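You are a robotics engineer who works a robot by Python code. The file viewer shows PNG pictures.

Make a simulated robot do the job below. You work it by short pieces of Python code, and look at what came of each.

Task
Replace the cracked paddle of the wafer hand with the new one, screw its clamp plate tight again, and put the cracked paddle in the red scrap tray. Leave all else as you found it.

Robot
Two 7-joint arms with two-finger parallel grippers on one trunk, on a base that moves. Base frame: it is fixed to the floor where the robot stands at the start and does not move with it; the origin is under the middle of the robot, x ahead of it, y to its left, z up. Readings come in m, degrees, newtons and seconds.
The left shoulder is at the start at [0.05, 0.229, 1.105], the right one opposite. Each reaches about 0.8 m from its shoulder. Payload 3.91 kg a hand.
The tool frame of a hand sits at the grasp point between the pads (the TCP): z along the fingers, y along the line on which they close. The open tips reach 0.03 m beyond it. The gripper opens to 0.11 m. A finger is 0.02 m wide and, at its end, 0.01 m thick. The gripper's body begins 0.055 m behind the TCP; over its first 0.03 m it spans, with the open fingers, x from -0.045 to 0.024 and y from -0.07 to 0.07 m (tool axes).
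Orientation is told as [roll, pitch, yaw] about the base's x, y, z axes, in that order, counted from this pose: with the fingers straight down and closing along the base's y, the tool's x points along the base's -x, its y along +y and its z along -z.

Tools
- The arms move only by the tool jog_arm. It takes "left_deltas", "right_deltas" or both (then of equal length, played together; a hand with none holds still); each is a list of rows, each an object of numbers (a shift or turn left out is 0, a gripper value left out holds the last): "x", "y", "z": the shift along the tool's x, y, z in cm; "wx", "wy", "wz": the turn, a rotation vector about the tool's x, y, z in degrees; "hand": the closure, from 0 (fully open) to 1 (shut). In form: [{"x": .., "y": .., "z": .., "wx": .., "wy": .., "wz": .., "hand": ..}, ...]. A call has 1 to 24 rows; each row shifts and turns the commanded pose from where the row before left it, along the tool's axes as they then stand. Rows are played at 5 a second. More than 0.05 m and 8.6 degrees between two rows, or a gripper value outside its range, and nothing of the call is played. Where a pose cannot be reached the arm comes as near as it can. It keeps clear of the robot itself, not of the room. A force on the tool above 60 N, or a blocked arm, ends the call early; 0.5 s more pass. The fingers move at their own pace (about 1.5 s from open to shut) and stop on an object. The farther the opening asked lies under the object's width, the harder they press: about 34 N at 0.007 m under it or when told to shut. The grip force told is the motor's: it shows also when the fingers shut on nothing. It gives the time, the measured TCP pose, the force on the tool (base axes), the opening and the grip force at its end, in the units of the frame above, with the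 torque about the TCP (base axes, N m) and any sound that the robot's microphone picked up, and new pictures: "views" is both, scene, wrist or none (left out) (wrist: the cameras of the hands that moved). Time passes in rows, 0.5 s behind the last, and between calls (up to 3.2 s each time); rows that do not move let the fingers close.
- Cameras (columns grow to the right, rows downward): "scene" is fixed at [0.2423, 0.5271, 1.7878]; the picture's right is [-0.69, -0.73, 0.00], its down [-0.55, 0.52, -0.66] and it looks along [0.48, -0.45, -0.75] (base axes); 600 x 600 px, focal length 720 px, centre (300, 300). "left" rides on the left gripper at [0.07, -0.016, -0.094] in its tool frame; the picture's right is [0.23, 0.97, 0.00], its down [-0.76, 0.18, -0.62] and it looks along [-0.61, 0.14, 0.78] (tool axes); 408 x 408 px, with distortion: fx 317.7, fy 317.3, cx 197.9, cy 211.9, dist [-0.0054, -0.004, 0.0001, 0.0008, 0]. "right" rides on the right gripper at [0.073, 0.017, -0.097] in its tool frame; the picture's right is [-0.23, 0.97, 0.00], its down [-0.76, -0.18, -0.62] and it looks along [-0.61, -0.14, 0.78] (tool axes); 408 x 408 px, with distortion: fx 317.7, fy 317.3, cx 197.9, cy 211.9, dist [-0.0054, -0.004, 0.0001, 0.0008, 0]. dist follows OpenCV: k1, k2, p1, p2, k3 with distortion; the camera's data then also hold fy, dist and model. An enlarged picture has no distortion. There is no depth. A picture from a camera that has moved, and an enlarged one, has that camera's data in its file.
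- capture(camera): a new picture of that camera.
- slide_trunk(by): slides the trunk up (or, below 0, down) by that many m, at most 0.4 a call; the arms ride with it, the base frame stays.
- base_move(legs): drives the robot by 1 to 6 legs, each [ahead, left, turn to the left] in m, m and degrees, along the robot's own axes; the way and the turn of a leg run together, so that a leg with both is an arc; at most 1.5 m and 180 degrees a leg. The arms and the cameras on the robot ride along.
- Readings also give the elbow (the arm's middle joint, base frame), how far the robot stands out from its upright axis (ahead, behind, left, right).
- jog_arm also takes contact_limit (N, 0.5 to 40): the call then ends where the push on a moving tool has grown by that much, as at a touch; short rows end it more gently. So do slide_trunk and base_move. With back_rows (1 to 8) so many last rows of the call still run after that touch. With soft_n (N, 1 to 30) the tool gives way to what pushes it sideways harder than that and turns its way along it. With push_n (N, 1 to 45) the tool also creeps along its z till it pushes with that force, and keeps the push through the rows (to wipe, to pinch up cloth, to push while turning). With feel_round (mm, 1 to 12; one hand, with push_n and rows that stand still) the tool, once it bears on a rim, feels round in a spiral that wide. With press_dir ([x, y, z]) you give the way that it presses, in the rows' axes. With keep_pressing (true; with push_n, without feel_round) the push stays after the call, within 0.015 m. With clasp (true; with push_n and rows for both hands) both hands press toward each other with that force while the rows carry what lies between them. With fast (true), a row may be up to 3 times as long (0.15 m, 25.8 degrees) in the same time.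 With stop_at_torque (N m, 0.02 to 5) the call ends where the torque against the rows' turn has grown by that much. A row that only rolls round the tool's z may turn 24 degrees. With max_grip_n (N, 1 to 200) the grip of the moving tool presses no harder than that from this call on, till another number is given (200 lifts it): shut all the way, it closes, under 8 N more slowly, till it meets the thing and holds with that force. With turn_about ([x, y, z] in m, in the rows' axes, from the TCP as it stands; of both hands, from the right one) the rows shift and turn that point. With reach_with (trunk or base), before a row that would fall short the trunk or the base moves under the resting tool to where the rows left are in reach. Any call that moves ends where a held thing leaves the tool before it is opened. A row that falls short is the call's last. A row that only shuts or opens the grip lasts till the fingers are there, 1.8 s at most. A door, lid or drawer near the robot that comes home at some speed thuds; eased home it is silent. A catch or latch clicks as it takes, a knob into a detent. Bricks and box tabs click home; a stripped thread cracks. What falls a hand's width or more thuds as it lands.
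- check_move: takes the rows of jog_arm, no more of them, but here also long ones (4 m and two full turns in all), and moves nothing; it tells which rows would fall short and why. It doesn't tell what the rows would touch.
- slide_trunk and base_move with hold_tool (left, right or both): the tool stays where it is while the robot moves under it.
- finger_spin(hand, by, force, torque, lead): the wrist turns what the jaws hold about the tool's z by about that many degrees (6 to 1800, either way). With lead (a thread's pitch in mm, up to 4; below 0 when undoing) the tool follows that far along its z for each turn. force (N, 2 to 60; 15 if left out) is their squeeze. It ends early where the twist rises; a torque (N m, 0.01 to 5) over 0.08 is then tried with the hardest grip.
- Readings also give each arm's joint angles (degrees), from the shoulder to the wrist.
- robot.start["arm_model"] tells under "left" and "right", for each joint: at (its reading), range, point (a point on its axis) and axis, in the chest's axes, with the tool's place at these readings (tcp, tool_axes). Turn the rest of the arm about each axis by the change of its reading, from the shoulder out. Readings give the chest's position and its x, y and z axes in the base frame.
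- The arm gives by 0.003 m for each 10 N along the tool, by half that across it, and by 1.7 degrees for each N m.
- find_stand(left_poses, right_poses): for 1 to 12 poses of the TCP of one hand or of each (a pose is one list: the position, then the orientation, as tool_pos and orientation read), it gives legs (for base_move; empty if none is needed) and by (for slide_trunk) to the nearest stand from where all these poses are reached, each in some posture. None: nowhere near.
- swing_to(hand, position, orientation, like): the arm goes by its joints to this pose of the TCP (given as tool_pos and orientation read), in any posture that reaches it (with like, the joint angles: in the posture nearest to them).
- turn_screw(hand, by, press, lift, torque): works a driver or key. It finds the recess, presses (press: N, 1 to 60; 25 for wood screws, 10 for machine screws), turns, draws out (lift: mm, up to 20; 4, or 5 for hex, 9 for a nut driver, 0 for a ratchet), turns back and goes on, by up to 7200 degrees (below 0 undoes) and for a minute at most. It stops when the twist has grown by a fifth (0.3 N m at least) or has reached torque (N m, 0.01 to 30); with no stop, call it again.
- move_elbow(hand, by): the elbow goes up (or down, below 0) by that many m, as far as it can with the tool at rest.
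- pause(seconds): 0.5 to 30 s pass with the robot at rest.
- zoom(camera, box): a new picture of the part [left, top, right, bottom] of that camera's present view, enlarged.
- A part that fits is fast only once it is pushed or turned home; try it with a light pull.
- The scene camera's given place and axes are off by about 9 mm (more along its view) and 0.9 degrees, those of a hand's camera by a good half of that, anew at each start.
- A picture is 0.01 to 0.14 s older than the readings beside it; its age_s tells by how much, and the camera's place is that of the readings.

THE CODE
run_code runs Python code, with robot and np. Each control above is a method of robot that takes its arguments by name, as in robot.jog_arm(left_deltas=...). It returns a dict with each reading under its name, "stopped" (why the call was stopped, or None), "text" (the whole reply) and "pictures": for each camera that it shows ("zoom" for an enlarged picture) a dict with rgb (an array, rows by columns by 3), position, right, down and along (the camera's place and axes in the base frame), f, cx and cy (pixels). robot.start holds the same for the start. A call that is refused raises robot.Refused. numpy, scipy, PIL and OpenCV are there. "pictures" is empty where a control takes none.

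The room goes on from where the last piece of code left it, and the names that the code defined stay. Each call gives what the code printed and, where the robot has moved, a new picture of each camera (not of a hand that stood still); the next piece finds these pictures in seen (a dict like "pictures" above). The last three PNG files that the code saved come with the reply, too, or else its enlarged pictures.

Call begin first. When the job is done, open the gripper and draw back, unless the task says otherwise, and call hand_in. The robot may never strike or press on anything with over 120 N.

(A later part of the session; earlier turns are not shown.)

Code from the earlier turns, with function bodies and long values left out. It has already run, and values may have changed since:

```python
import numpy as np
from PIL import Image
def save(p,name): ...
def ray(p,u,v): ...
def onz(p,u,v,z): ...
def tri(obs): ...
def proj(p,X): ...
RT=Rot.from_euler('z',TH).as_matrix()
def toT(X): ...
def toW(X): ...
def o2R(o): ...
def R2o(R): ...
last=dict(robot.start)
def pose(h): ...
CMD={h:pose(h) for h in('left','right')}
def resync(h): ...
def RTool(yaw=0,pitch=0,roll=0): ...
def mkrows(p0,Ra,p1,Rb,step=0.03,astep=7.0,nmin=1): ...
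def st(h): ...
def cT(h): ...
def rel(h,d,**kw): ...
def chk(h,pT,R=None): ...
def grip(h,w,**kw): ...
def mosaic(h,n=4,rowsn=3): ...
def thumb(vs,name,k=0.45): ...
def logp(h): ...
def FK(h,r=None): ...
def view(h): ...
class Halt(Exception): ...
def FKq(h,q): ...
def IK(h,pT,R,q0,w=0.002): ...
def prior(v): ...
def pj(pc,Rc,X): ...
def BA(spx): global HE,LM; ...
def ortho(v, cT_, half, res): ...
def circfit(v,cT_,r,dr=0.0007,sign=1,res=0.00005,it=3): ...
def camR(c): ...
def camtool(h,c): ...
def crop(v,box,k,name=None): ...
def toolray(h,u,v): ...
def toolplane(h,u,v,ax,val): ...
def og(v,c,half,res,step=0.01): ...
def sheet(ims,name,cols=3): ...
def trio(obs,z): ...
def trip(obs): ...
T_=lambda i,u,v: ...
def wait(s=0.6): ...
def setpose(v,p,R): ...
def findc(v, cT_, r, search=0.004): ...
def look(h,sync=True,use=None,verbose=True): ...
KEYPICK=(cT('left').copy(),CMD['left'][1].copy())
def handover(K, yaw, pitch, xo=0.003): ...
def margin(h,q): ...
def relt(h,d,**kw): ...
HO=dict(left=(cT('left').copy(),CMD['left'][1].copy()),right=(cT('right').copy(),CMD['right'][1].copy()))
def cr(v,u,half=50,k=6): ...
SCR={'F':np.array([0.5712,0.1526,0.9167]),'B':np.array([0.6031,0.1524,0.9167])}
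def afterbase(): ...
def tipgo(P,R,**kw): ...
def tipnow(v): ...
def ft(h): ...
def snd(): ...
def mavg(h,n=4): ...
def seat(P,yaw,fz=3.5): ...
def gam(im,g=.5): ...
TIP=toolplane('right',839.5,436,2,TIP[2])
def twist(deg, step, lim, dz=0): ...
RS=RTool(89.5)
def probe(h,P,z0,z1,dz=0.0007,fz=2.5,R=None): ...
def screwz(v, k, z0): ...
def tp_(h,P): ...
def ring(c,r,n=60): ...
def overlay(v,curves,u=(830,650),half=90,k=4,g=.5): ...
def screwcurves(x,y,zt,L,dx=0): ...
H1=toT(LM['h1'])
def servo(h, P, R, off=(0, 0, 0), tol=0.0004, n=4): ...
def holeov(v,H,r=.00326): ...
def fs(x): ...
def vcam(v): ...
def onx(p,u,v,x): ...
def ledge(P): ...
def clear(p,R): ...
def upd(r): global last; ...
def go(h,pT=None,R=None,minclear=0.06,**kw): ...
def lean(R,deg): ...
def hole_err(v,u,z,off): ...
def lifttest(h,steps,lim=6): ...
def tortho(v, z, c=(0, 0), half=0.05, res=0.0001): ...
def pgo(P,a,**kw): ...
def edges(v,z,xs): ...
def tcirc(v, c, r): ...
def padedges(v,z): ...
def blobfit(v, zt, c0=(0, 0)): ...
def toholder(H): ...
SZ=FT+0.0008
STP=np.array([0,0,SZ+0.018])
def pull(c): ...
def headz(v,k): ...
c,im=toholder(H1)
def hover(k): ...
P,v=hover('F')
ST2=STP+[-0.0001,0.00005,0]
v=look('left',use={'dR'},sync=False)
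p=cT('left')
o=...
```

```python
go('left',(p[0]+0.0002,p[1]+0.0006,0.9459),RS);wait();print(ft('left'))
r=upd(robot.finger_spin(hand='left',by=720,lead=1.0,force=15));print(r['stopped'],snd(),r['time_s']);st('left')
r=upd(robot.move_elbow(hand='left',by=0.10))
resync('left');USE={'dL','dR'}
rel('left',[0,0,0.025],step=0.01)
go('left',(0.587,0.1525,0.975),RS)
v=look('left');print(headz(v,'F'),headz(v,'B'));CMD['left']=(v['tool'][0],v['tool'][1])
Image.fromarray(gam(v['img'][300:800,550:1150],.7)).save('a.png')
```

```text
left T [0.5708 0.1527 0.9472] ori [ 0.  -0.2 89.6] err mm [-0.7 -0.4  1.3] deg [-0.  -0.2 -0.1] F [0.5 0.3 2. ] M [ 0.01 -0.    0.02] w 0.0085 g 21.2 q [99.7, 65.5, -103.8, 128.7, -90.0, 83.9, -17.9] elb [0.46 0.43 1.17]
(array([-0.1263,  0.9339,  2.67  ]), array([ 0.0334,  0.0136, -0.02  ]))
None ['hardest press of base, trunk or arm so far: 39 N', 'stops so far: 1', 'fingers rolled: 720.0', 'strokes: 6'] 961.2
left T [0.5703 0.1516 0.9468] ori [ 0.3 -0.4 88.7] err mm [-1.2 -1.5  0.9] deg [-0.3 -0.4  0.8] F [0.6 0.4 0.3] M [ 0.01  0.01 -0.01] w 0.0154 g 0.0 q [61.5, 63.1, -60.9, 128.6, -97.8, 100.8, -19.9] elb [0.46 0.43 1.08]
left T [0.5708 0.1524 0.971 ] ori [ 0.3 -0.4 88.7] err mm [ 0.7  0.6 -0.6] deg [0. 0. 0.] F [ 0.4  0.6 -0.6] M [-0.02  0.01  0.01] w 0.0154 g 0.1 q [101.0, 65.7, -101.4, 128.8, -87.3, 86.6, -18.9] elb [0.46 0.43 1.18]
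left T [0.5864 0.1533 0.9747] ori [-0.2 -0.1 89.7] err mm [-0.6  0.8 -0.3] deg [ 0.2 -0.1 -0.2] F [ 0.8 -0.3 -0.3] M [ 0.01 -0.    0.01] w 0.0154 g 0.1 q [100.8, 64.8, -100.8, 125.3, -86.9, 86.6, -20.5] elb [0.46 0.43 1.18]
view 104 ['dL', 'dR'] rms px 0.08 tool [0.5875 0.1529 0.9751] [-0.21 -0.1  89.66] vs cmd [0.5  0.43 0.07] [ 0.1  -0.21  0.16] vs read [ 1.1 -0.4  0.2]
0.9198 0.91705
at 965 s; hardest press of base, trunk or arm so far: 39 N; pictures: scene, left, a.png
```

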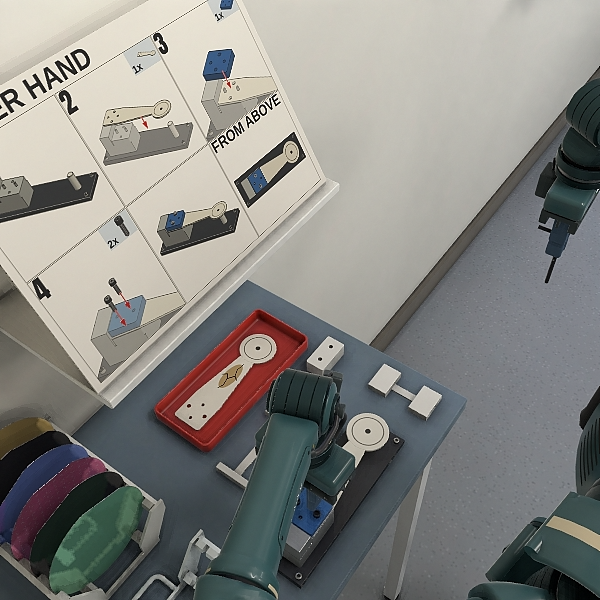

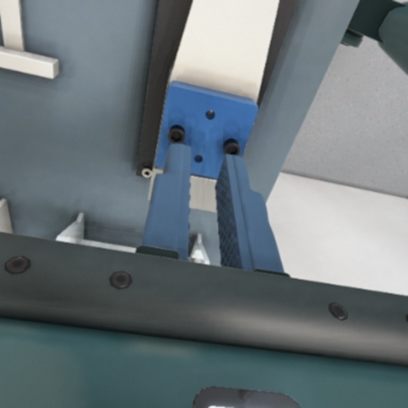

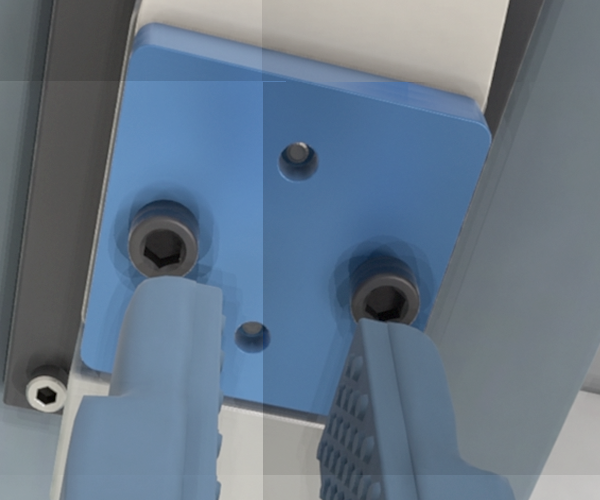

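```python
go('left',(*SCR['F'][:2],0.962),RS,step=0.01)
v=look('left',sync=False);CMD['left']=((v['tool'][0]+CMD['left'][0])/2,CMD['left'][1])
go('left',(*SCR['F'][:2],0.9469),RS,step=0.003,contact_limit=4)
r=upd(robot.finger_spin(hand='left',by=930,lead=1.0,force=15));print(r['stopped'],snd(),r['time_s']);st('left')
r=upd(robot.move_elbow(hand='left',by=0.12))
resync('left')
rel('left',[0,0,0.025],step=0.01)
go('left',(0.587,0.158,0.985),RS)
v=look('left');print(headz(v,'F'),headz(v,'B'));CMD['left']=(v['tool'][0],v['tool'][1])
sheet([gam(ortho(v,SCR[k]+[0,0,.0005],0.006,0.00003),.45) for k in 'FB'],'a.png',2)
```

```text
left T [0.5707 0.1533 0.9612] ori [-0.2 -0.1 89.7] err mm [-0.5  0.7 -0.8] deg [ 0.2 -0.1 -0.2] F [0.3 0.1 0.2] M [ 0.02 -0.01 -0.02] w 0.0154 g 0.1 q [99.3, 66.0, -101.6, 128.9, -89.2, 85.3, -17.9] elb [0.46 0.43 1.18]
view 105 ['dR'] rms px 0.00 tool [0.5712 0.1526 0.9615] [-0.2 -0.1 89.7] vs cmd [ 0.04  0.   -0.51] [ 0.1 -0.2  0.2] vs read [ 0.3 -0.8  0.2]
left T [0.5714 0.1521 0.947 ] ori [-0.2 -0.1 89.7] err mm [ 0.2 -0.5  0.1] deg [ 0.2 -0.1 -0.2] F [-0.9  0.4  0.5] M [ 0.01 -0.04 -0.02] w 0.0154 g 0.0 q [97.3, 65.8, -102.6, 128.7, -91.5, 83.6, -17.8] elb [0.46 0.43 1.17]
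None ['hardest press of base, trunk or arm so far: 39 N', 'stops so far: 1', 'fingers rolled: 930.0', 'strokes: 7'] 1020.8
left T [0.5699 0.154  0.9451] ori [ 0.4 -0.1 58.9] err mm [-1.3  1.4 -1.8] deg [-0.4 -0.2 30.6] F [-1.1  0.1  0.3] M [-0.04  0.03 -0.01] w 0.0154 g 0.1 q [55.5, 62.0, -55.8, 128.5, -100.4, 102.2, -50.5] elb [0.46 0.43 1.08]
left T [0.5712 0.1534 0.9686] ori [ 0.4 -0.1 58.9] err mm [ 1.1 -0.4 -1.2] deg [ 0.  -0.   0.1] F [ 0.5  0.5 -0.9] M [ 0.    0.02 -0.03] w 0.0154 g 0.0 q [109.7, 64.6, -111.8, 128.7, -85.8, 82.2, -49.1] elb [0.46 0.43 1.2 ]
left T [0.588  0.1585 0.9846] ori [ 0.1  0.1 89.5] err mm [ 1.   0.5 -0.4] deg [-0.1  0.1  0. ] F [ 0.7 -0.6  1.1] M [ 0.01 -0.    0.02] w 0.0154 g 0.1 q [113.7, 64.2, -112.5, 125.1, -82.2, 83.4, -22.3] elb [0.46 0.43 1.21]
view 106 ['dL', 'dR'] rms px 0.05 tool [0.5878 0.157  0.9846] [ 0.1   0.1  89.21] vs cmd [ 0.78 -1.01 -0.38] [-0.1   0.1  -0.29] vs read [-0.1 -1.5  0.5]
0.9173 0.9171
at 1026 s; hardest press of base, trunk or arm so far: 39 N; pictures: scene, left, a.png
```

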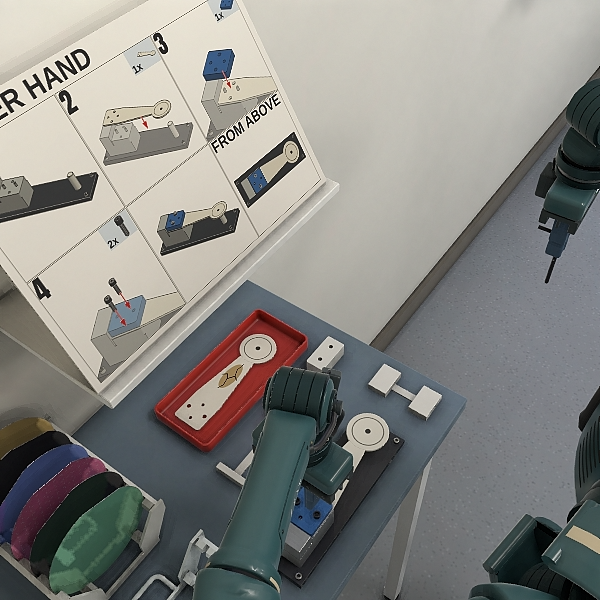

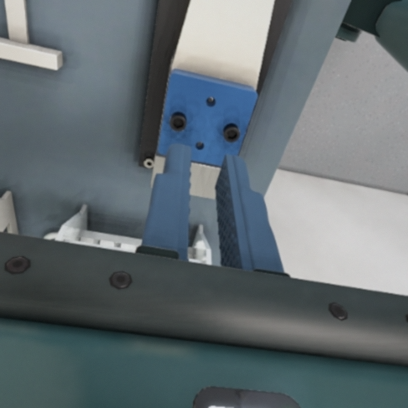

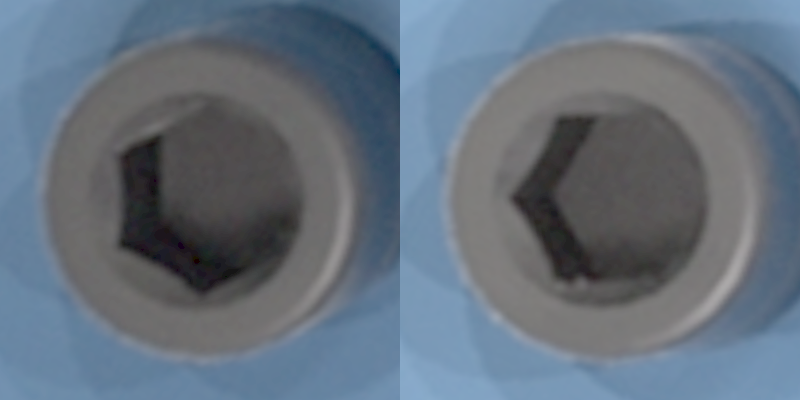

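```python
go('left',(0.60,0.17,1.06),RTool(45))
go('left',(0.609,0.181,1.12),RTool(0.5))
print(last['left_elbow'],last['chest position'])
r=upd(robot.base_move(legs=[[0,0,27.5]]));print(r['stopped']);afterbase()
USE={'dL','dR','bFR','bBR','od','h1','h2'}
go('right',(0.57,0.05,1.10),RTool(30))
v=look('right');CMD['right']=(v['tool'][0],v['tool'][1])
tipgo(SCR['F']+[0,0,0.02],RTool(62))
v=look('right')
sheet([cr(v,(838.6,436.5))],'a.png',1)
```

```text
left T [0.6    0.1707 1.0591] ori [-0.3 -0.1 44.9] err mm [-0.   0.7 -0.9] deg [ 0.3 -0.1  0.1] F [-0.4 -0.4 -1.8] M [0.   0.02 0.03] w 0.0154 g 0.1 q [119.1, 65.0, -104.8, 120.0, -73.9, 94.0, -71.2] elb [0.45 0.43 1.22]
left T [0.6092 0.1817 1.119 ] ori [-0.1  0.1  0.6] err mm [ 0.2  0.7 -1. ] deg [ 0.1  0.1 -0.1] F [ 0.1 -0.   0.2] M [-0.01 -0.02 -0.03] w 0.0154 g 0.1 q [121.8, 63.4, -98.0, 112.8, -68.6, 103.2, -118.7] elb [0.45 0.43 1.24]
[0.358, 0.509, 1.2356] [0.1882, 0.005, 1.1541]
None
base [ 0.182  -0.0329] 17.3 stands [0.43, 0.295, 0.562, 0.531]
left T [0.4652 0.352  1.1199] ori [-0.1  0.1 27.8] err mm [0. 0. 0.] deg [0. 0. 0.] F [ 0.9 -0.1  1. ] M [0.03 0.01 0.  ] w 0.0154 g 0.1 q [121.8, 63.5, -98.0, 112.9, -68.6, 103.2, -118.5] elb [0.21 0.5  1.23]
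right T [ 0.5586 -0.1218  1.1177] ori [ 0.1  0.3 29.7] err mm [0. 0. 0.] deg [0. 0. 0.] F [ 0.2 -0.1 -0.8] M [ 0.03  0.01 -0.01] w 0.0045 g 33.7 q [125.0, 54.3, -97.2, 123.8, -61.1, 96.4, -122.6] elb [ 0.53 -0.42  1.27]
right T [0.5703 0.0501 1.1007] ori [ 0.  -0.1 30.1] err mm [0.3 0.1 0.7] deg [-0.  -0.1 -0.1] F [ 1.  -0.8  0.1] M [ 0.05 -0.02 -0.04] w 0.0045 g 34.4 q [118.3, 21.5, -97.7, 101.4, -63.7, 88.0, -115.2] elb [ 0.58 -0.25  1.29]
view 107 ['bBR', 'bFR', 'dL', 'dR', 'h1', 'h2', 'od'] rms px 0.32 tool [0.5701 0.0508 1.1002] [-0.06 -0.18 30.08] vs cmd [0.14 0.77 0.22] [ 0.04 -0.19  0.08] vs read [-0.3  0.7 -0.4]
right T [0.5715 0.1548 1.0316] ori [ 0.1 -0.2 62.2] err mm [-1.  -0.   0.4] deg [-0.1 -0.2 -0.2] F [-0.3  0.3 -0.1] M [-0.   -0.01 -0.01] w 0.0045 g 33.9 q [107.2, 3.1, -98.5, 83.9, -72.2, 84.5, -146.2] elb [ 0.58 -0.15  1.24]
view 108 ['dR'] rms px 0.00 tool [0.5718 0.1545 1.0314] [-0.1  -0.29 62.1 ] vs cmd [-0.75 -0.3   0.12] [ 0.21 -0.22  0.1 ] vs read [ 0.2 -0.1 -0.3]
origin (788, 386) scale 6
at 1036 s; hardest press of base, trunk or arm so far: 39 N; pictures: scene, right, left, a.png
```

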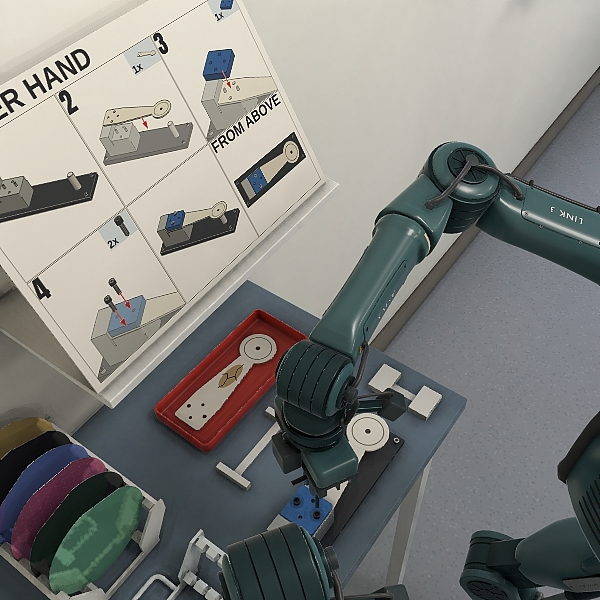

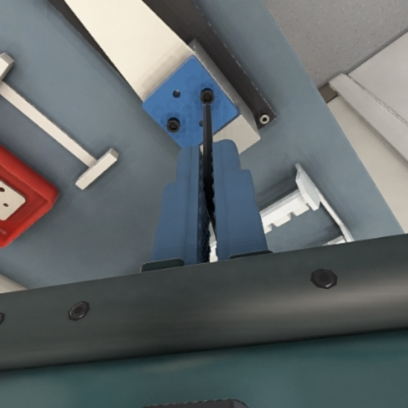

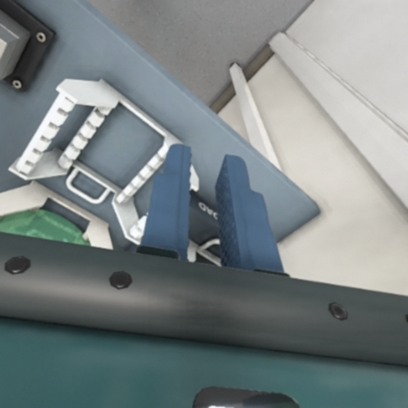

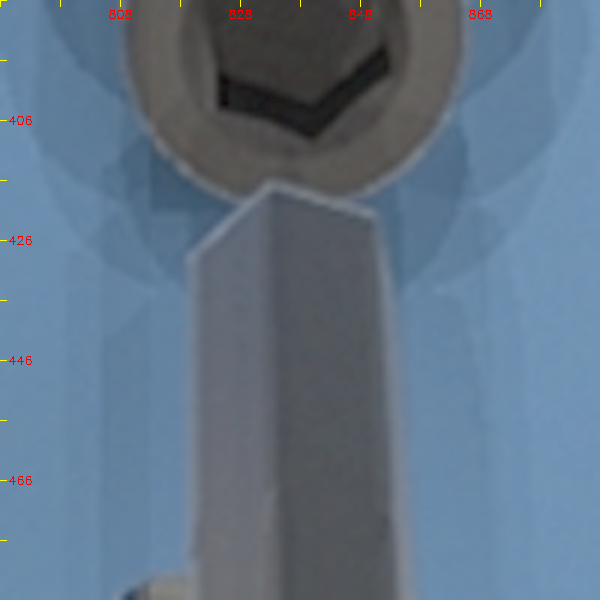

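```python
TIP=toolplane('right',837.6,434.5,2,TIP[2]);print(TIP)
USE={'dL','dR','bFR','bBR','od','bFL'}
def keyin(k,dz,yaw):
    P=SCR[k]+[0,0,dz]
    v=servo('right',P+[0,0,0.005],RTool(yaw),TIP,tol=.0004,n=3)
    PK=seat(P,yaw);print('depth',(P[2]-PK[2])*1000)
    return P[2]-PK[2]
def keyout(yawback=0):
    tp=toT(CMD['right'][0]+CMD['right'][1]@TIP);y=R2o(RT.T@CMD['right'][1])[2]+yawback
    tipgo(tp+[0,0,0.0015],RTool(y),quiet=True,check=False)
    tipgo((tp[0],tp[1],0.928),RTool(y),step=0.004,quiet=True);print(ft('right'))
d=keyin('F',0.0007,62)
assert d>0.004
for i in range(6):
    r=twist(30,5,0.07,dz=0.001*30/360)
    if r['stopped']:break
```

```text
[ 0.0029 -0.      0.0945]
servo ['bFL', 'dR'] err mm [-0.12 -0.36  0.87] ori [-0.09 -0.29 62.11]
0.0 [-0.3136  0.0638 -0.35  ]
-0.001 [-0.0949 -0.2154 -0.52  ]
-0.002 [-0.1576  0.379   0.23  ]
-0.003 [-0.7992  0.8871  2.01  ]
-0.004 [-1.0579  2.1235  0.48  ]
-0.005 [-0.5455  1.0805  1.15  ]
-0.006 [-1.0277  1.7704  2.11  ]
-0.007 [-0.7258  0.5457  4.92  ]
depth 7.000000000000006
yaw 62.2 -> 32.0 None [0.3  1.98 5.2 ] [0.09 0.01 0.01] 0.0045 ['hardest press of base, trunk or arm so far: 39 N', 'stops so far: 1']
yaw 32.0 -> 2.1 None [0.12 0.59 7.6 ] [0.03 0.05 0.  ] 0.0045 ['hardest press of base, trunk or arm so far: 39 N', 'stops so far: 1']
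yaw 2.1 -> -28.0 None [-0.35  0.79  3.9 ] [0.1  0.12 0.02] 0.0045 ['hardest press of base, trunk or arm so far: 39 N', 'stops so far: 1']
yaw -28.0 -> -58.2 None [-0.39 -0.43  5.9 ] [0.02 0.06 0.01] 0.0045 ['hardest press of base, trunk or arm so far: 39 N', 'stops so far: 1']
yaw -58.2 -> -87.9 None [-0.35  2.32  4.8 ] [0.08 0.01 0.06] 0.0045 ['hardest press of base, trunk or arm so far: 39 N', 'stops so far: 1']
yaw -87.9 -> -108.2 stopped in row 5 (right hand): the torque grew by the amount asked; the commanded pose is now the measured one [-0.08 -0.39  0.3 ] [ 0.03  0.   -0.02] 0.0045 ['hardest press of base, trunk or arm so far: 39 N', 'stops so far: 1', 'stopped in row 5 (right hand): the torque grew by the amount asked; the commanded pose is now the measured one']
at 1056 s; hardest press of base, trunk or arm so far: 39 N; pictures: scene, right, 2370_zoom.png, 2371_zoom.png, 2372_zoom.png
```

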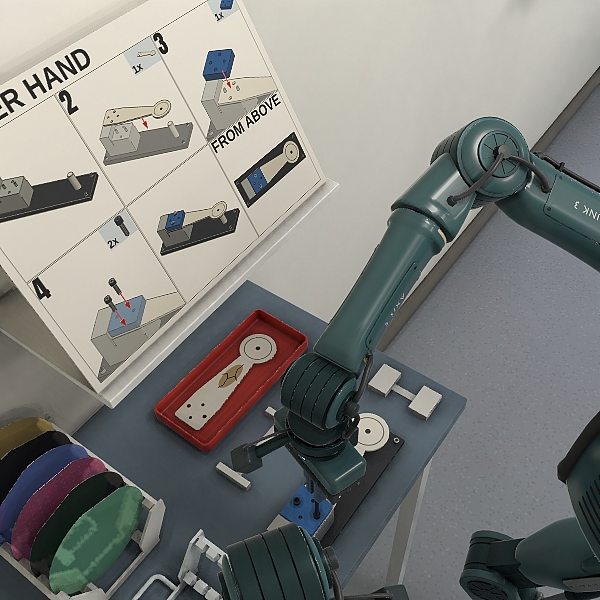

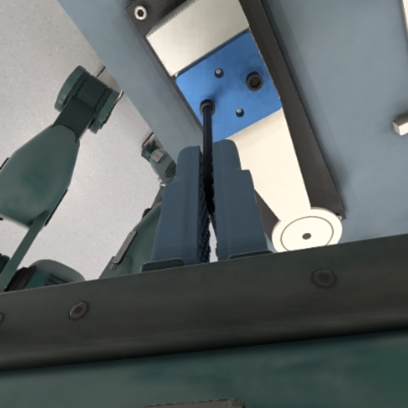

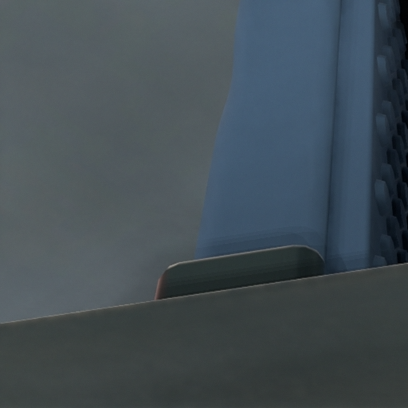

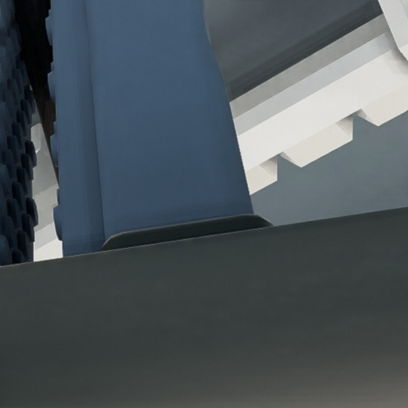

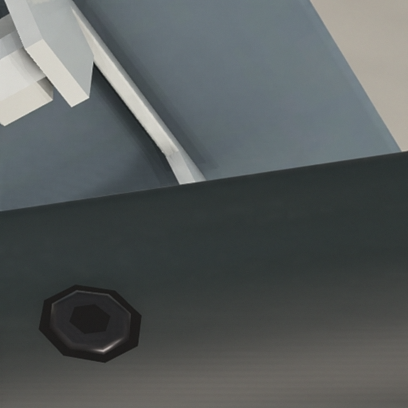

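```python
def snd(): return [l for l in last['text'].split('\n') if not any(l.startswith(s) for s in('time_s','left_','right_','trunk','robot x','stands','chest','left joints','right joints','hardest','stops so far','stopped in'))]
def repress(f=4.0):
    for i in range(5):
        wait(.5);F,M=ft('right')
        if F[2]>f-1:break
        rel('right',[0,0,-0.0006],quiet=True)
    print('press',np.round(F,1))
repress()
for i in range(6):
    r=twist(5,2.5,0.2,dz=0.001*5/360)
    if r['stopped']:break
F,M=mavg('right',4);print(F,M)
```

```text
LARGE ERROR
press [ 0.1 -0.5  4.9]
yaw -108.2 -> -112.6 None [-0.63 -0.08  4.5 ] [ 0.01 -0.    0.15] 0.0045 []
yaw -112.6 -> -117.6 None [-0.29  0.06  4.6 ] [-0.03  0.05  0.15] 0.0045 []
yaw -117.6 -> -122.8 None [ 0.49 -0.1   4.4 ] [-0.02  0.02  0.19] 0.0045 []
yaw -122.8 -> -127.7 None [ 0.1  -0.02  5.  ] [-0.06  0.02  0.19] 0.0045 []
yaw -127.7 -> -132.6 None [-1.42  2.02  4.8 ] [0.03 0.04 0.23] 0.0045 []
yaw -132.6 -> -137.6 None [-0.65 -0.68  4.2 ] [-0.04  0.03  0.22] 0.0046 []
[-0.8749 -0.8144  4.86  ] [-0.0307  0.0624  0.0875]
at 1066 s; hardest press of base, trunk or arm so far: 39 N; pictures: scene, right
```

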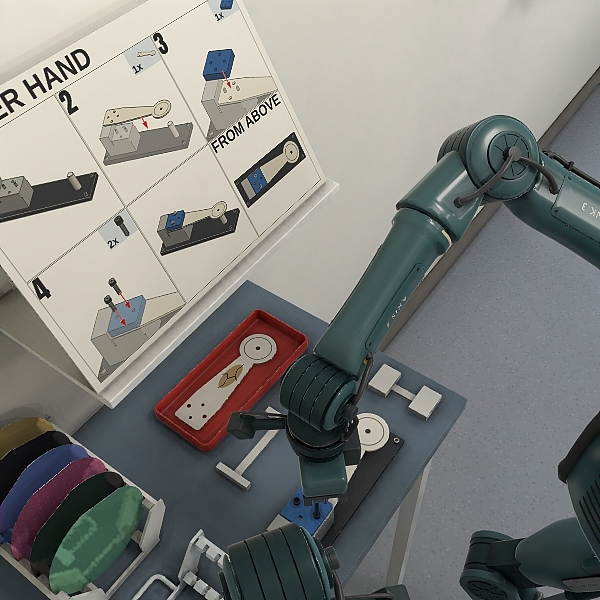

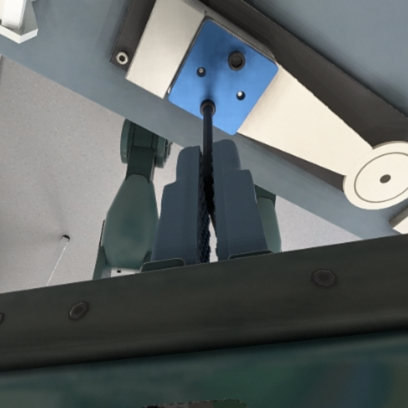

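```python
r=twist(-15,3,0.5)
r=twist(-4,2,0.5)
r=twist(14,3.5,0.5)
r=twist(5,2.5,0.5)
r=twist(4,2,0.5)
```

```text
yaw -137.8 -> -123.4 None [-1.12  0.02  4.  ] [0.   0.02 0.  ] 0.0045 []
yaw -123.4 -> -119.6 None [-0.7   0.55  4.5 ] [-0.03  0.01 -0.17] 0.0045 []
yaw -119.6 -> -132.8 None [-0.08  0.12  4.2 ] [0.   0.05 0.03] 0.0045 []
yaw -132.8 -> -137.5 None [-0.45  0.3   5.6 ] [-0.05 -0.01  0.18] 0.0045 []
yaw -137.5 -> -141.7 None [-1.1   0.12  4.1 ] [-0.07  0.06  0.24] 0.0046 []
at 1070 s; hardest press of base, trunk or arm so far: 39 N; pictures: scene, right
```

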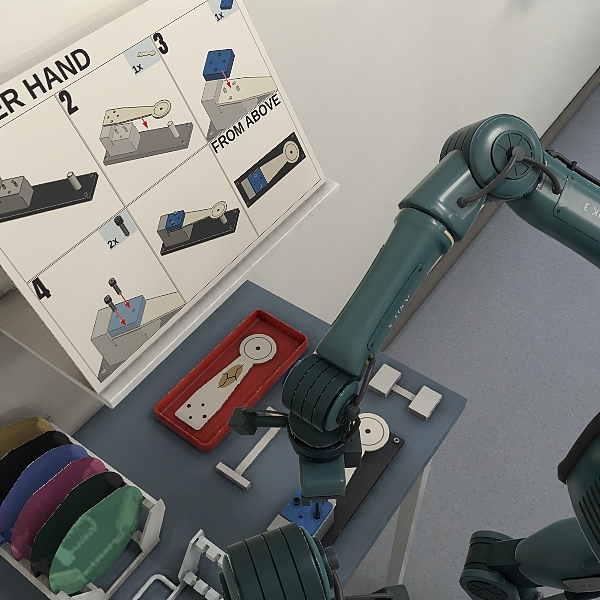

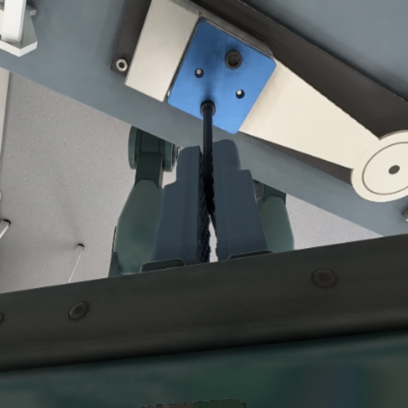

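```python
r=twist(-8,4,0.5)
keyout()
tipgo(SCR['B']+[0,0,0.012],RTool(-50))
tipgo(SCR['B']+[0,0,0.012],RTool(30))
wait();v=view('right');sheet([cr(v,(838.6,436.5))],'a.png',1)
d=keyin('B',0.0005,30)
assert d>0.004
for i in range(4):
    r=twist(30,5,0.12,dz=0.001*30/360)
    if r['stopped']:break
```

```text
yaw -141.7 -> -134.2 None [-0.26 -0.25  5.1 ] [-0.06  0.02 -0.03] 0.0045 []
(array([ 0.5481, -0.3156, -0.2   ]), array([0.0314, 0.0038, 0.01  ]))
right T [0.6055 0.15   1.0258] ori [ -0.    0.1 -49.6] err mm [ 0.5 -0.2  2.6] deg [ 0.   0.1 -0.4] F [ 0.3 -0.6  0.1] M [ 0.01 -0.04 -0.02] w 0.0045 g 33.7 q [113.2, 2.2, -109.3, 79.1, -63.2, 77.9, -43.1] elb [ 0.57 -0.14  1.27]
right T [0.6041 0.1535 1.0265] ori [ 0.3 -0.1 30.5] err mm [-1.4 -0.3  3.3] deg [-0.3 -0.1 -0.5] F [-0.8 -0.  -0.6] M [-0.04  0.01  0.02] w 0.0045 g 34.1 q [107.0, 3.1, -101.0, 77.9, -71.1, 84.0, -121.0] elb [ 0.58 -0.15  1.24]
origin (788, 386) scale 6
servo ['bFL', 'dL', 'dR'] err mm [0.16 0.15 2.42] ori [ 0.13  0.13 30.18]
servo ['bFL', 'dL', 'dR'] err mm [0.11 0.15 0.48] ori [ 0.1   0.15 30.16]
0.0 [ 0.01   0.049 -0.43 ]
-0.001 [-0.4318  0.4858 -0.13  ]
-0.002 [0.121  0.9959 0.4   ]
-0.003 [ 0.7433 -0.0083 -0.1   ]
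-0.004 [0.0917 0.4508 0.2   ]
-0.005 [ 0.4352 -0.0681  1.95  ]
-0.006 [-0.2747 -0.0462  4.62  ]
depth 6.000000000000005
yaw 30.3 -> -0.1 None [-1.02  1.02  2.9 ] [0.12 0.09 0.02] 0.0045 []
yaw -0.1 -> -29.9 None [-0.62  0.94  2.9 ] [0.1  0.04 0.  ] 0.0045 []
yaw -29.9 -> -59.8 None [0.46 1.74 2.1 ] [0.17 0.08 0.05] 0.0045 []
yaw -59.8 -> -90.0 None [-0.21  2.49  3.1 ] [0.21 0.03 0.02] 0.0045 []
at 1095 s; hardest press of base, trunk or arm so far: 39 N; pictures: scene, right, a.png
```

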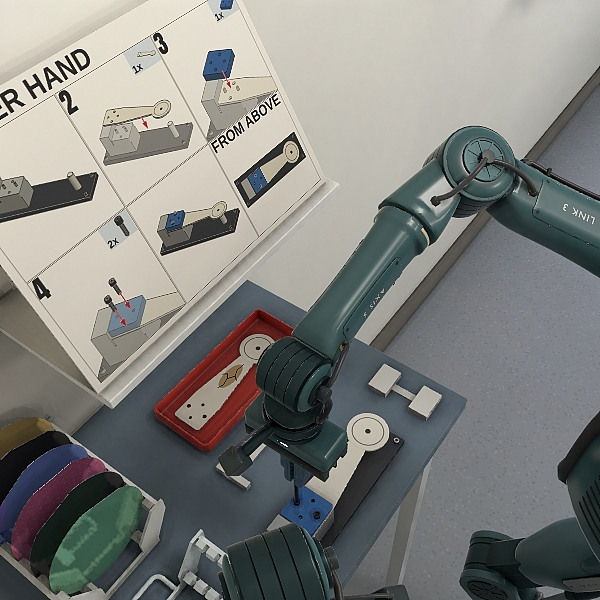

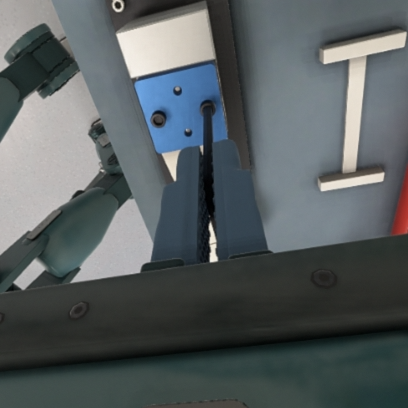

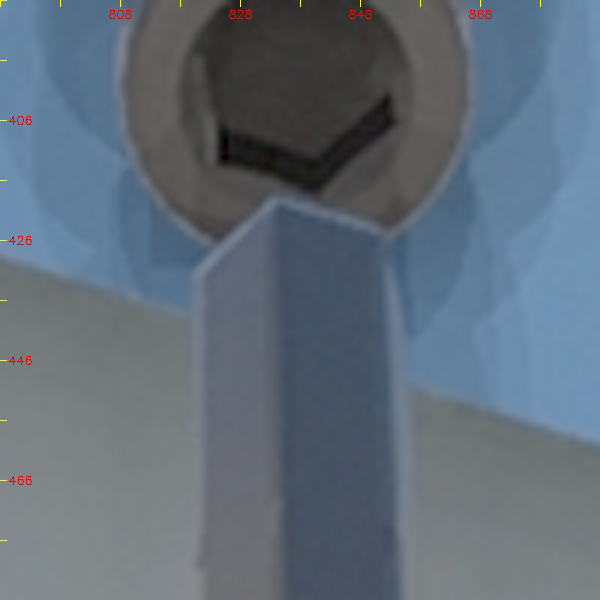

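```python
rel('right',[0,0.0003,-0.0005],quiet=True)
hist=[]
for i in range(26):
    big=len(hist)==0 or hist[-1]<0.07
    r=twist(10 if big else 5,5 if big else 2.5,0.35,dz=0.001*(10 if big else 5)/360);hist.append(ft('right')[1][2])
    if r['stopped'] or (len(hist)>1 and np.mean(hist[-2:])>=0.235) or last['right_joint angles'][6]>150:break
print(last['right_joint angles'])
```

```text
yaw -90.0 -> -99.7 None [-0.54  1.34  4.7 ] [0.06 0.04 0.  ] 0.0045 []
yaw -99.7 -> -110.0 None [1.04 0.6  5.4 ] [0.09 0.   0.01] 0.0045 []
yaw -110.0 -> -120.0 None [-0.19  1.57  2.8 ] [ 0.09 -0.04  0.  ] 0.0045 []
yaw -120.0 -> -129.8 None [0.91 1.45 3.2 ] [ 0.09 -0.06  0.05] 0.0045 []
yaw -129.8 -> -139.9 None [0.51 0.51 2.7 ] [ 0.04 -0.06  0.08] 0.0045 []
yaw -139.9 -> -144.6 None [1.57 1.21 3.2 ] [ 0.08 -0.09  0.07] 0.0045 []
yaw -144.6 -> -149.6 None [0.77 2.29 3.1 ] [ 0.05 -0.14  0.08] 0.0045 []
yaw -149.6 -> -154.4 None [3.2  0.68 2.  ] [ 0.02 -0.12  0.11] 0.0045 []
yaw -154.4 -> -159.7 None [ 0.04 -0.31  4.6 ] [ 0.02 -0.01  0.12] 0.0045 []
yaw -159.7 -> -164.8 None [0.59 0.9  6.4 ] [ 0.02 -0.06  0.14] 0.0045 []
yaw -164.8 -> -169.5 None [0.04 0.2  5.3 ] [-0.03  0.02  0.14] 0.0045 []
yaw -169.5 -> -174.4 None [0.16 0.78 5.5 ] [ 0.02 -0.01  0.14] 0.0045 []
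yaw -174.4 -> -179.5 None [-0.75 -0.66  4.9 ] [-0.   -0.07  0.16] 0.0045 []
yaw -179.5 -> 175.8 None [1.67 1.19 3.4 ] [ 0.02 -0.02  0.16] 0.0045 []
yaw 175.8 -> 170.7 None [0.83 1.57 5.3 ] [ 0.04 -0.02  0.2 ] 0.0045 []
yaw 170.7 -> 165.6 None [-0.41  1.    4.  ] [-0.02 -0.03  0.18] 0.0045 []
yaw 165.6 -> 160.7 None [-0.15  1.26  3.4 ] [-0.02 -0.04  0.19] 0.0045 []
yaw 160.7 -> 155.4 None [1.02 0.51 4.5 ] [ 0.03 -0.08  0.23] 0.0046 []
yaw 155.4 -> 150.7 None [1.4  1.35 3.8 ] [ 0.04 -0.02  0.19] 0.0046 []
yaw 150.7 -> 145.6 None [0.65 0.68 3.  ] [ 0.07 -0.1   0.26] 0.0046 []
yaw 145.6 -> 140.7 None [0.53 0.1  3.4 ] [-0.02 -0.04  0.27] 0.0046 []
[125.6, -6.8, -129.6, 79.6, -40.9, 62.6, 117.1]
at 1110 s; hardest press of base, trunk or arm so far: 39 N; pictures: scene, right
```

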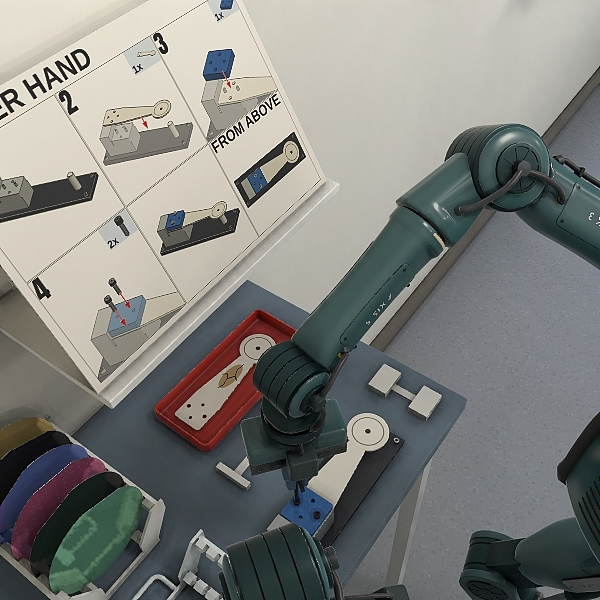

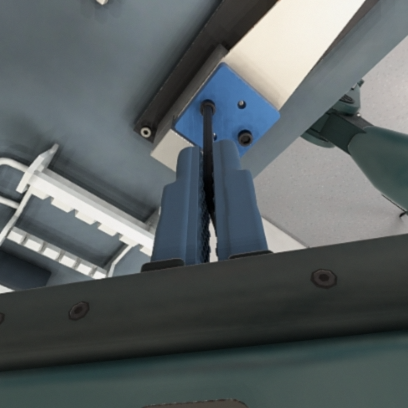

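```python
import inspect
print(HO)
print(KEYPICK)
print(st('right'),st('left'))
```

```text
{'left': (array([ 0.5963, -0.019 ,  1.0033]), array([[-0.3801,  0.749 ,  0.5428],
       [ 0.4296,  0.6626, -0.6135],
       [-0.8192,  0.    , -0.5736]])), 'right': (array([ 0.6203, -0.0566,  1.0295]), array([[-0.749 , -0.5428, -0.3801],
       [-0.6626,  0.6135,  0.4296],
       [-0.    ,  0.5736, -0.8192]]))}
(array([ 0.586 , -0.1272,  0.886 ]), array([[-0.9816, -0.1908,  0.    ],
       [-0.1908,  0.9816,  0.    ],
       [ 0.    ,  0.    , -1.    ]]))
right T [0.6002 0.1545 1.0082] ori [ -0.2  -0.1 140.7] err mm [-0.7  0.   3.7] deg [ 0.2 -0.1 -0.7] F [0.5 0.1 3.4] M [-0.02 -0.04  0.27] w 0.0046 g 34.0 q [125.6, -6.8, -129.6, 79.6, -40.9, 62.6, 117.1] elb [ 0.53 -0.11  1.32]
left T [0.4647 0.3512 1.1193] ori [-0.1  0.1 27.8] err mm [-0.5 -0.8 -0.6] deg [0. 0. 0.] F [ 0.4 -0.5 -0.1] M [-0.02 -0.04  0.03] w 0.0154 g 0.1 q [122.0, 63.5, -98.0, 112.8, -68.5, 103.4, -118.5] elb [0.22 0.5  1.23]
None None
at 1110 s; hardest press of base, trunk or arm so far: 39 N; pictures: none, as the robot has not moved
```

```python
twist(-8,4,0.5)
keyout()
st('right')
tipgo((0.595,0.1525,0.945),RTool(140-360+0),quiet=True)
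v=look('right')
print(headz(v,'F'),headz(v,'B'))
```

```text
yaw 140.7 -> 147.9 None [0.9  0.43 3.4 ] [ 0.06 -0.01 -0.02] 0.0045 []
(array([-0.5896, -0.3903,  0.    ]), array([0.006 , 0.0294, 0.    ]))
right T [0.5992 0.1521 1.0235] ori [ -0.3  -0.1 148. ] err mm [-1.5 -2.1  1. ] deg [ 0.3 -0.1  0. ] F [-0.6 -0.4  0. ] M [0.01 0.03 0.  ] w 0.0045 g 34.1 q [126.3, -5.3, -127.3, 79.7, -42.0, 65.0, 110.4] elb [ 0.53 -0.12  1.33]
view 113 ['dR'] rms px 0.00 tool [0.5931 0.1547 1.0398] [  0.09  -0.2  140.4 ] vs cmd [0.29 0.36 0.32] [0.06 0.22 0.4 ] vs read [-0.1  0.2 -0.3]
0.9165 0.9167
at 1114 s; hardest press of base, trunk or arm so far: 39 N; pictures: scene, right, 2529_zoom.png, 2530_zoom.png, 2531_zoom.png
```

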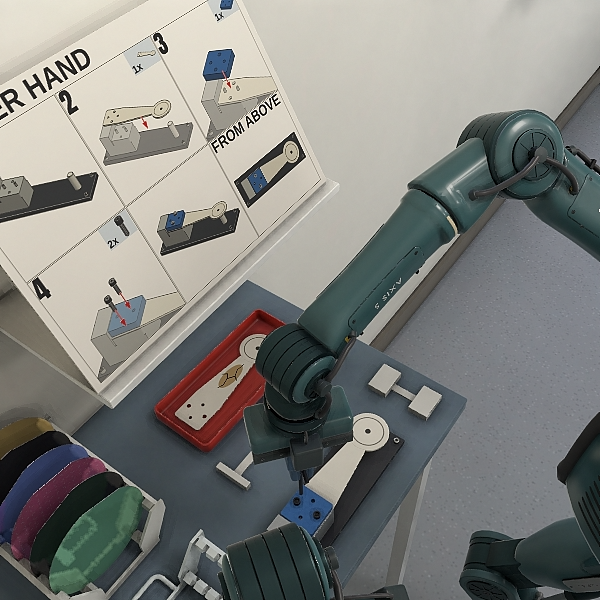

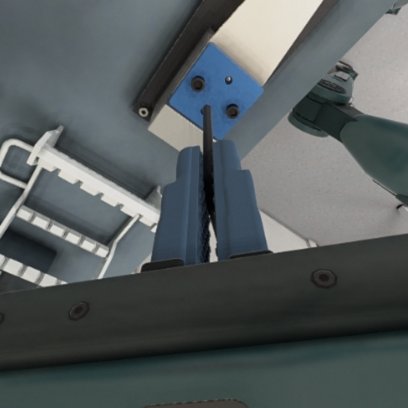

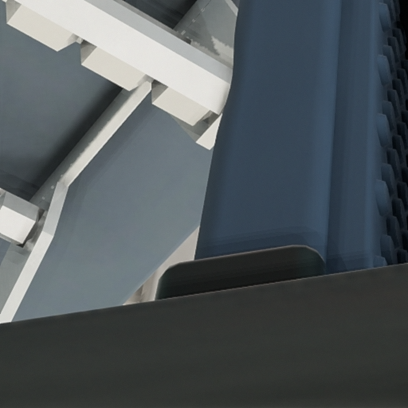

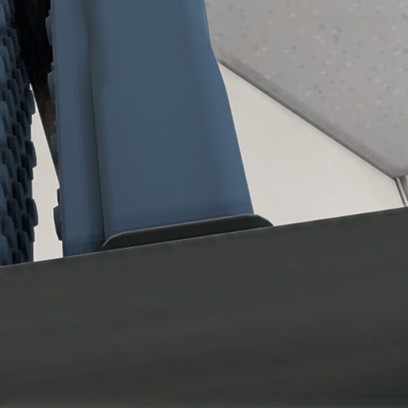

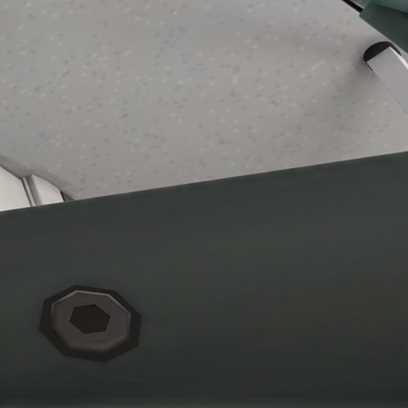

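```python
z=robot.zoom(camera='right',box=[150,25,280,155]);save(z['pictures']['zoom'],'a.png')
for y in (-160,-100,-40,-14):
    tipgo((0.585,0.1525,0.945),RTool(y),quiet=True)
st('right')
z=robot.zoom(camera='right',box=[140,25,280,165]);save(z['pictures']['zoom'],'b.png')
```

```text
right T [0.5871 0.1516 1.04  ] ori [  0.1   0.2 -13.5] err mm [-0.7 -0.3  0.5] deg [-0.1  0.2 -0.5] F [1.  0.3 0.3] M [-0.01 -0.01 -0.01] w 0.0045 g 33.9 q [108.7, 3.7, -99.5, 81.5, -70.2, 84.9, -73.9] elb [ 0.58 -0.15  1.25]
at 1122 s; hardest press of base, trunk or arm so far: 39 N; pictures: scene, right, a.png, b.png
```

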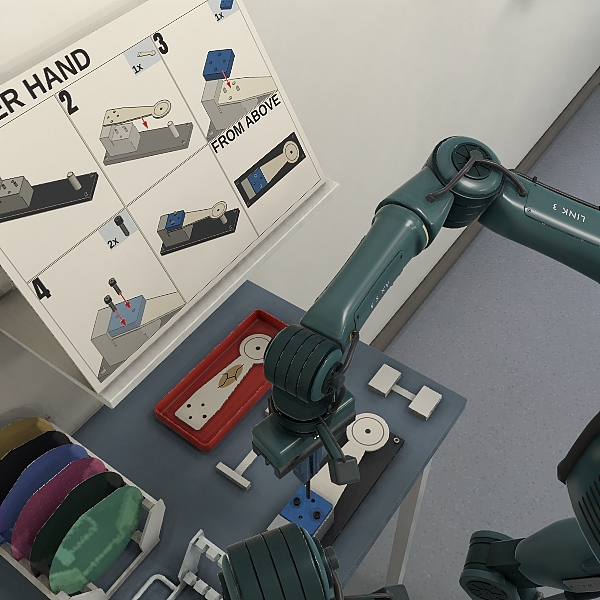

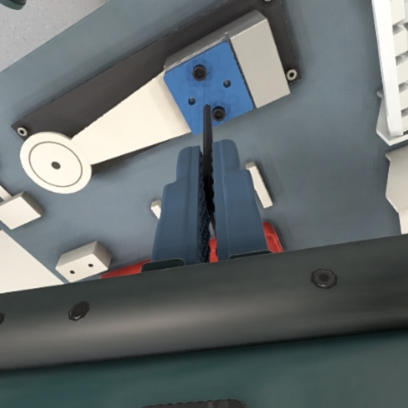

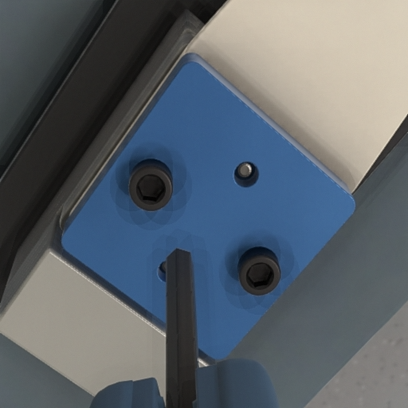

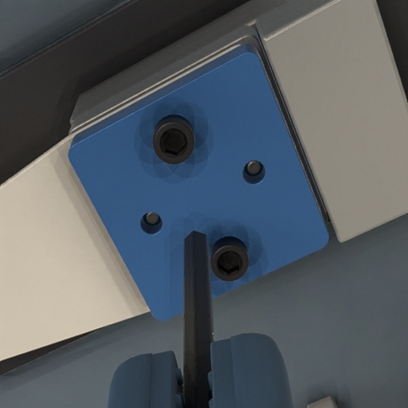

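```python
d=keyin('F',0,-14);st('right')
```

```text
servo ['bFL', 'bFR', 'dL', 'od'] err mm [-0.81 -0.71  0.77] ori [  0.05   0.05 -13.75]
servo ['bFL', 'bFR', 'dL', 'dR', 'od'] err mm [ 0.09 -0.04 -0.36] ori [ -0.01   0.07 -13.76]
0.0 [-0.0085 -0.1922 -0.05  ]
-0.001 [ 0.1136 -0.0435  0.01  ]
-0.002 [ 0.3222  0.1794 -0.16  ]
-0.003 [-0.2124 -0.1915  0.31  ]
-0.004 [ 0.2066  0.2131 -0.23  ]
-0.005 [-0.3114 -0.4775  2.18  ]
-0.006 [0.0829 0.1566 2.7   ]
-0.007 [-0.2033 -0.3974  4.86  ]
depth 7.000000000000006
right T [0.574  0.1524 1.0079] ori [ -0.1   0.2 -13.6] err mm [0.  0.5 3.7] deg [ 0.1  0.2 -0.4] F [-0.7 -1.2  4.2] M [-0.06  0.07 -0.02] w 0.0045 g 33.7 q [106.0, 3.2, -101.4, 84.6, -72.7, 81.5, -70.7] elb [ 0.59 -0.15  1.24]
at 1133 s; hardest press of base, trunk or arm so far: 39 N; pictures: scene, right, 2570_zoom.png, 2571_zoom.png, 2572_zoom.png
```

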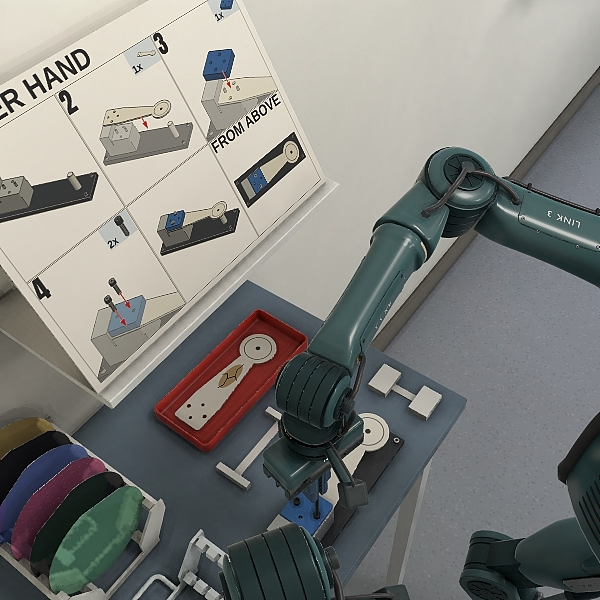

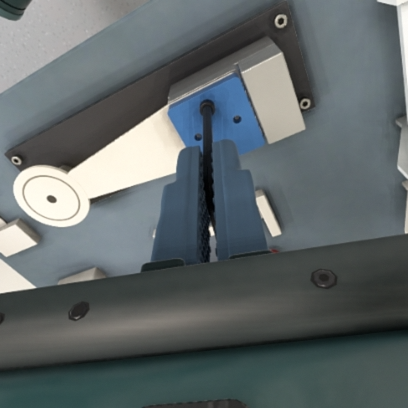

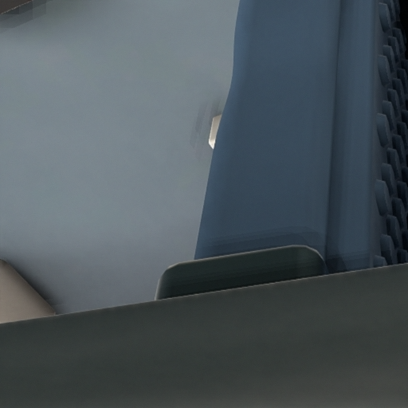

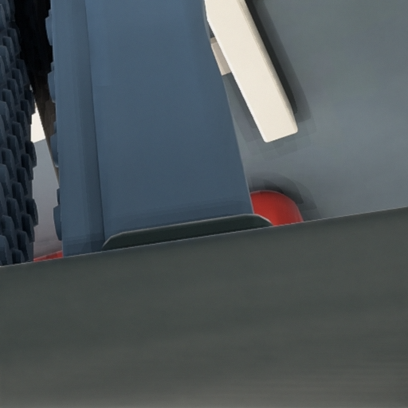

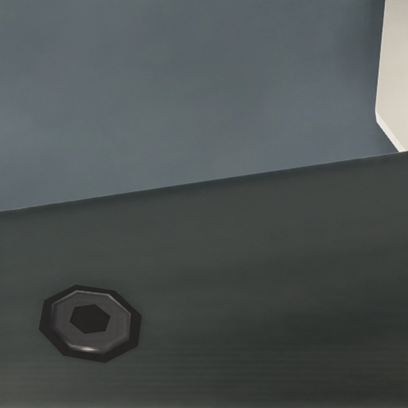

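```python
for i in range(14):
    twist(1.5,1.5,0.5)
    m=ft('right')[1][2]
    if m>0.225: break
print(m)
```

```text
yaw -13.6 -> -15.0 None [ 0.53 -0.41  5.1 ] [-0.03  0.02  0.02] 0.0045 []
yaw -15.0 -> -16.5 None [ 0.45 -0.81  5.4 ] [-0.07 -0.03  0.04] 0.0045 []
yaw -16.5 -> -18.0 None [ 0.82 -0.47  5.  ] [0.   0.   0.02] 0.0045 []
yaw -18.0 -> -19.2 None [-0.38 -0.84  4.  ] [-0.04  0.04  0.09] 0.0045 []
yaw -19.2 -> -20.9 None [ 0.41 -1.    5.  ] [-0.07  0.01  0.19] 0.0045 []
yaw -20.9 -> -22.0 None [0.41 0.02 4.5 ] [-0.05  0.02  0.19] 0.0045 []
yaw -22.0 -> -23.6 None [ 0.45 -0.81  4.6 ] [-0.06  0.05  0.19] 0.0045 []
yaw -23.6 -> -25.4 None [ 0.31 -0.98  4.7 ] [-0.11  0.04  0.19] 0.0045 []
yaw -25.4 -> -26.8 None [ 0.27 -1.18  5.7 ] [-0.06  0.03  0.21] 0.0045 []
yaw -26.8 -> -28.3 None [ 0.84 -1.4   6.1 ] [-0.05  0.01  0.18] 0.0045 []
yaw -28.3 -> -29.7 None [0.51 1.53 5.4 ] [-0.03 -0.03  0.21] 0.0046 []
yaw -29.7 -> -30.7 None [-0.04 -0.71  5.1 ] [-0.1  -0.02  0.18] 0.0046 []
yaw -30.7 -> -32.4 None [-0.41 -0.53  7.5 ] [-0.1   0.    0.24] 0.0046 []
0.24
at 1139 s; hardest press of base, trunk or arm so far: 39 N; pictures: scene, right
```

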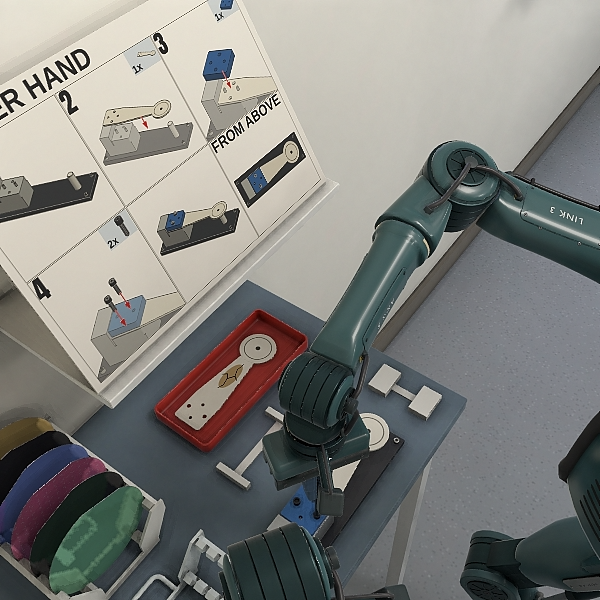

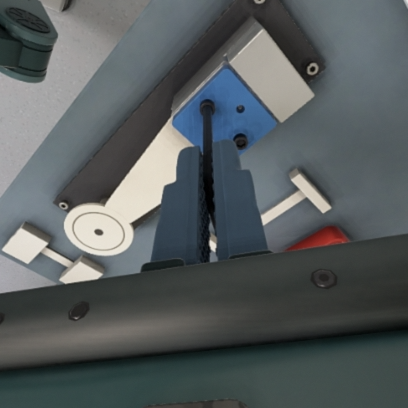

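```python
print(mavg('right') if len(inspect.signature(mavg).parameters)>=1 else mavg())
z=robot.zoom(camera='right',box=[170,70,245,145]);save(z['pictures']['zoom'],'a.png')
```

```text
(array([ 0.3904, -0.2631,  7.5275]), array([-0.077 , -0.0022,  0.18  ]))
at 1141 s; hardest press of base, trunk or arm so far: 39 N; pictures: scene, a.png
```

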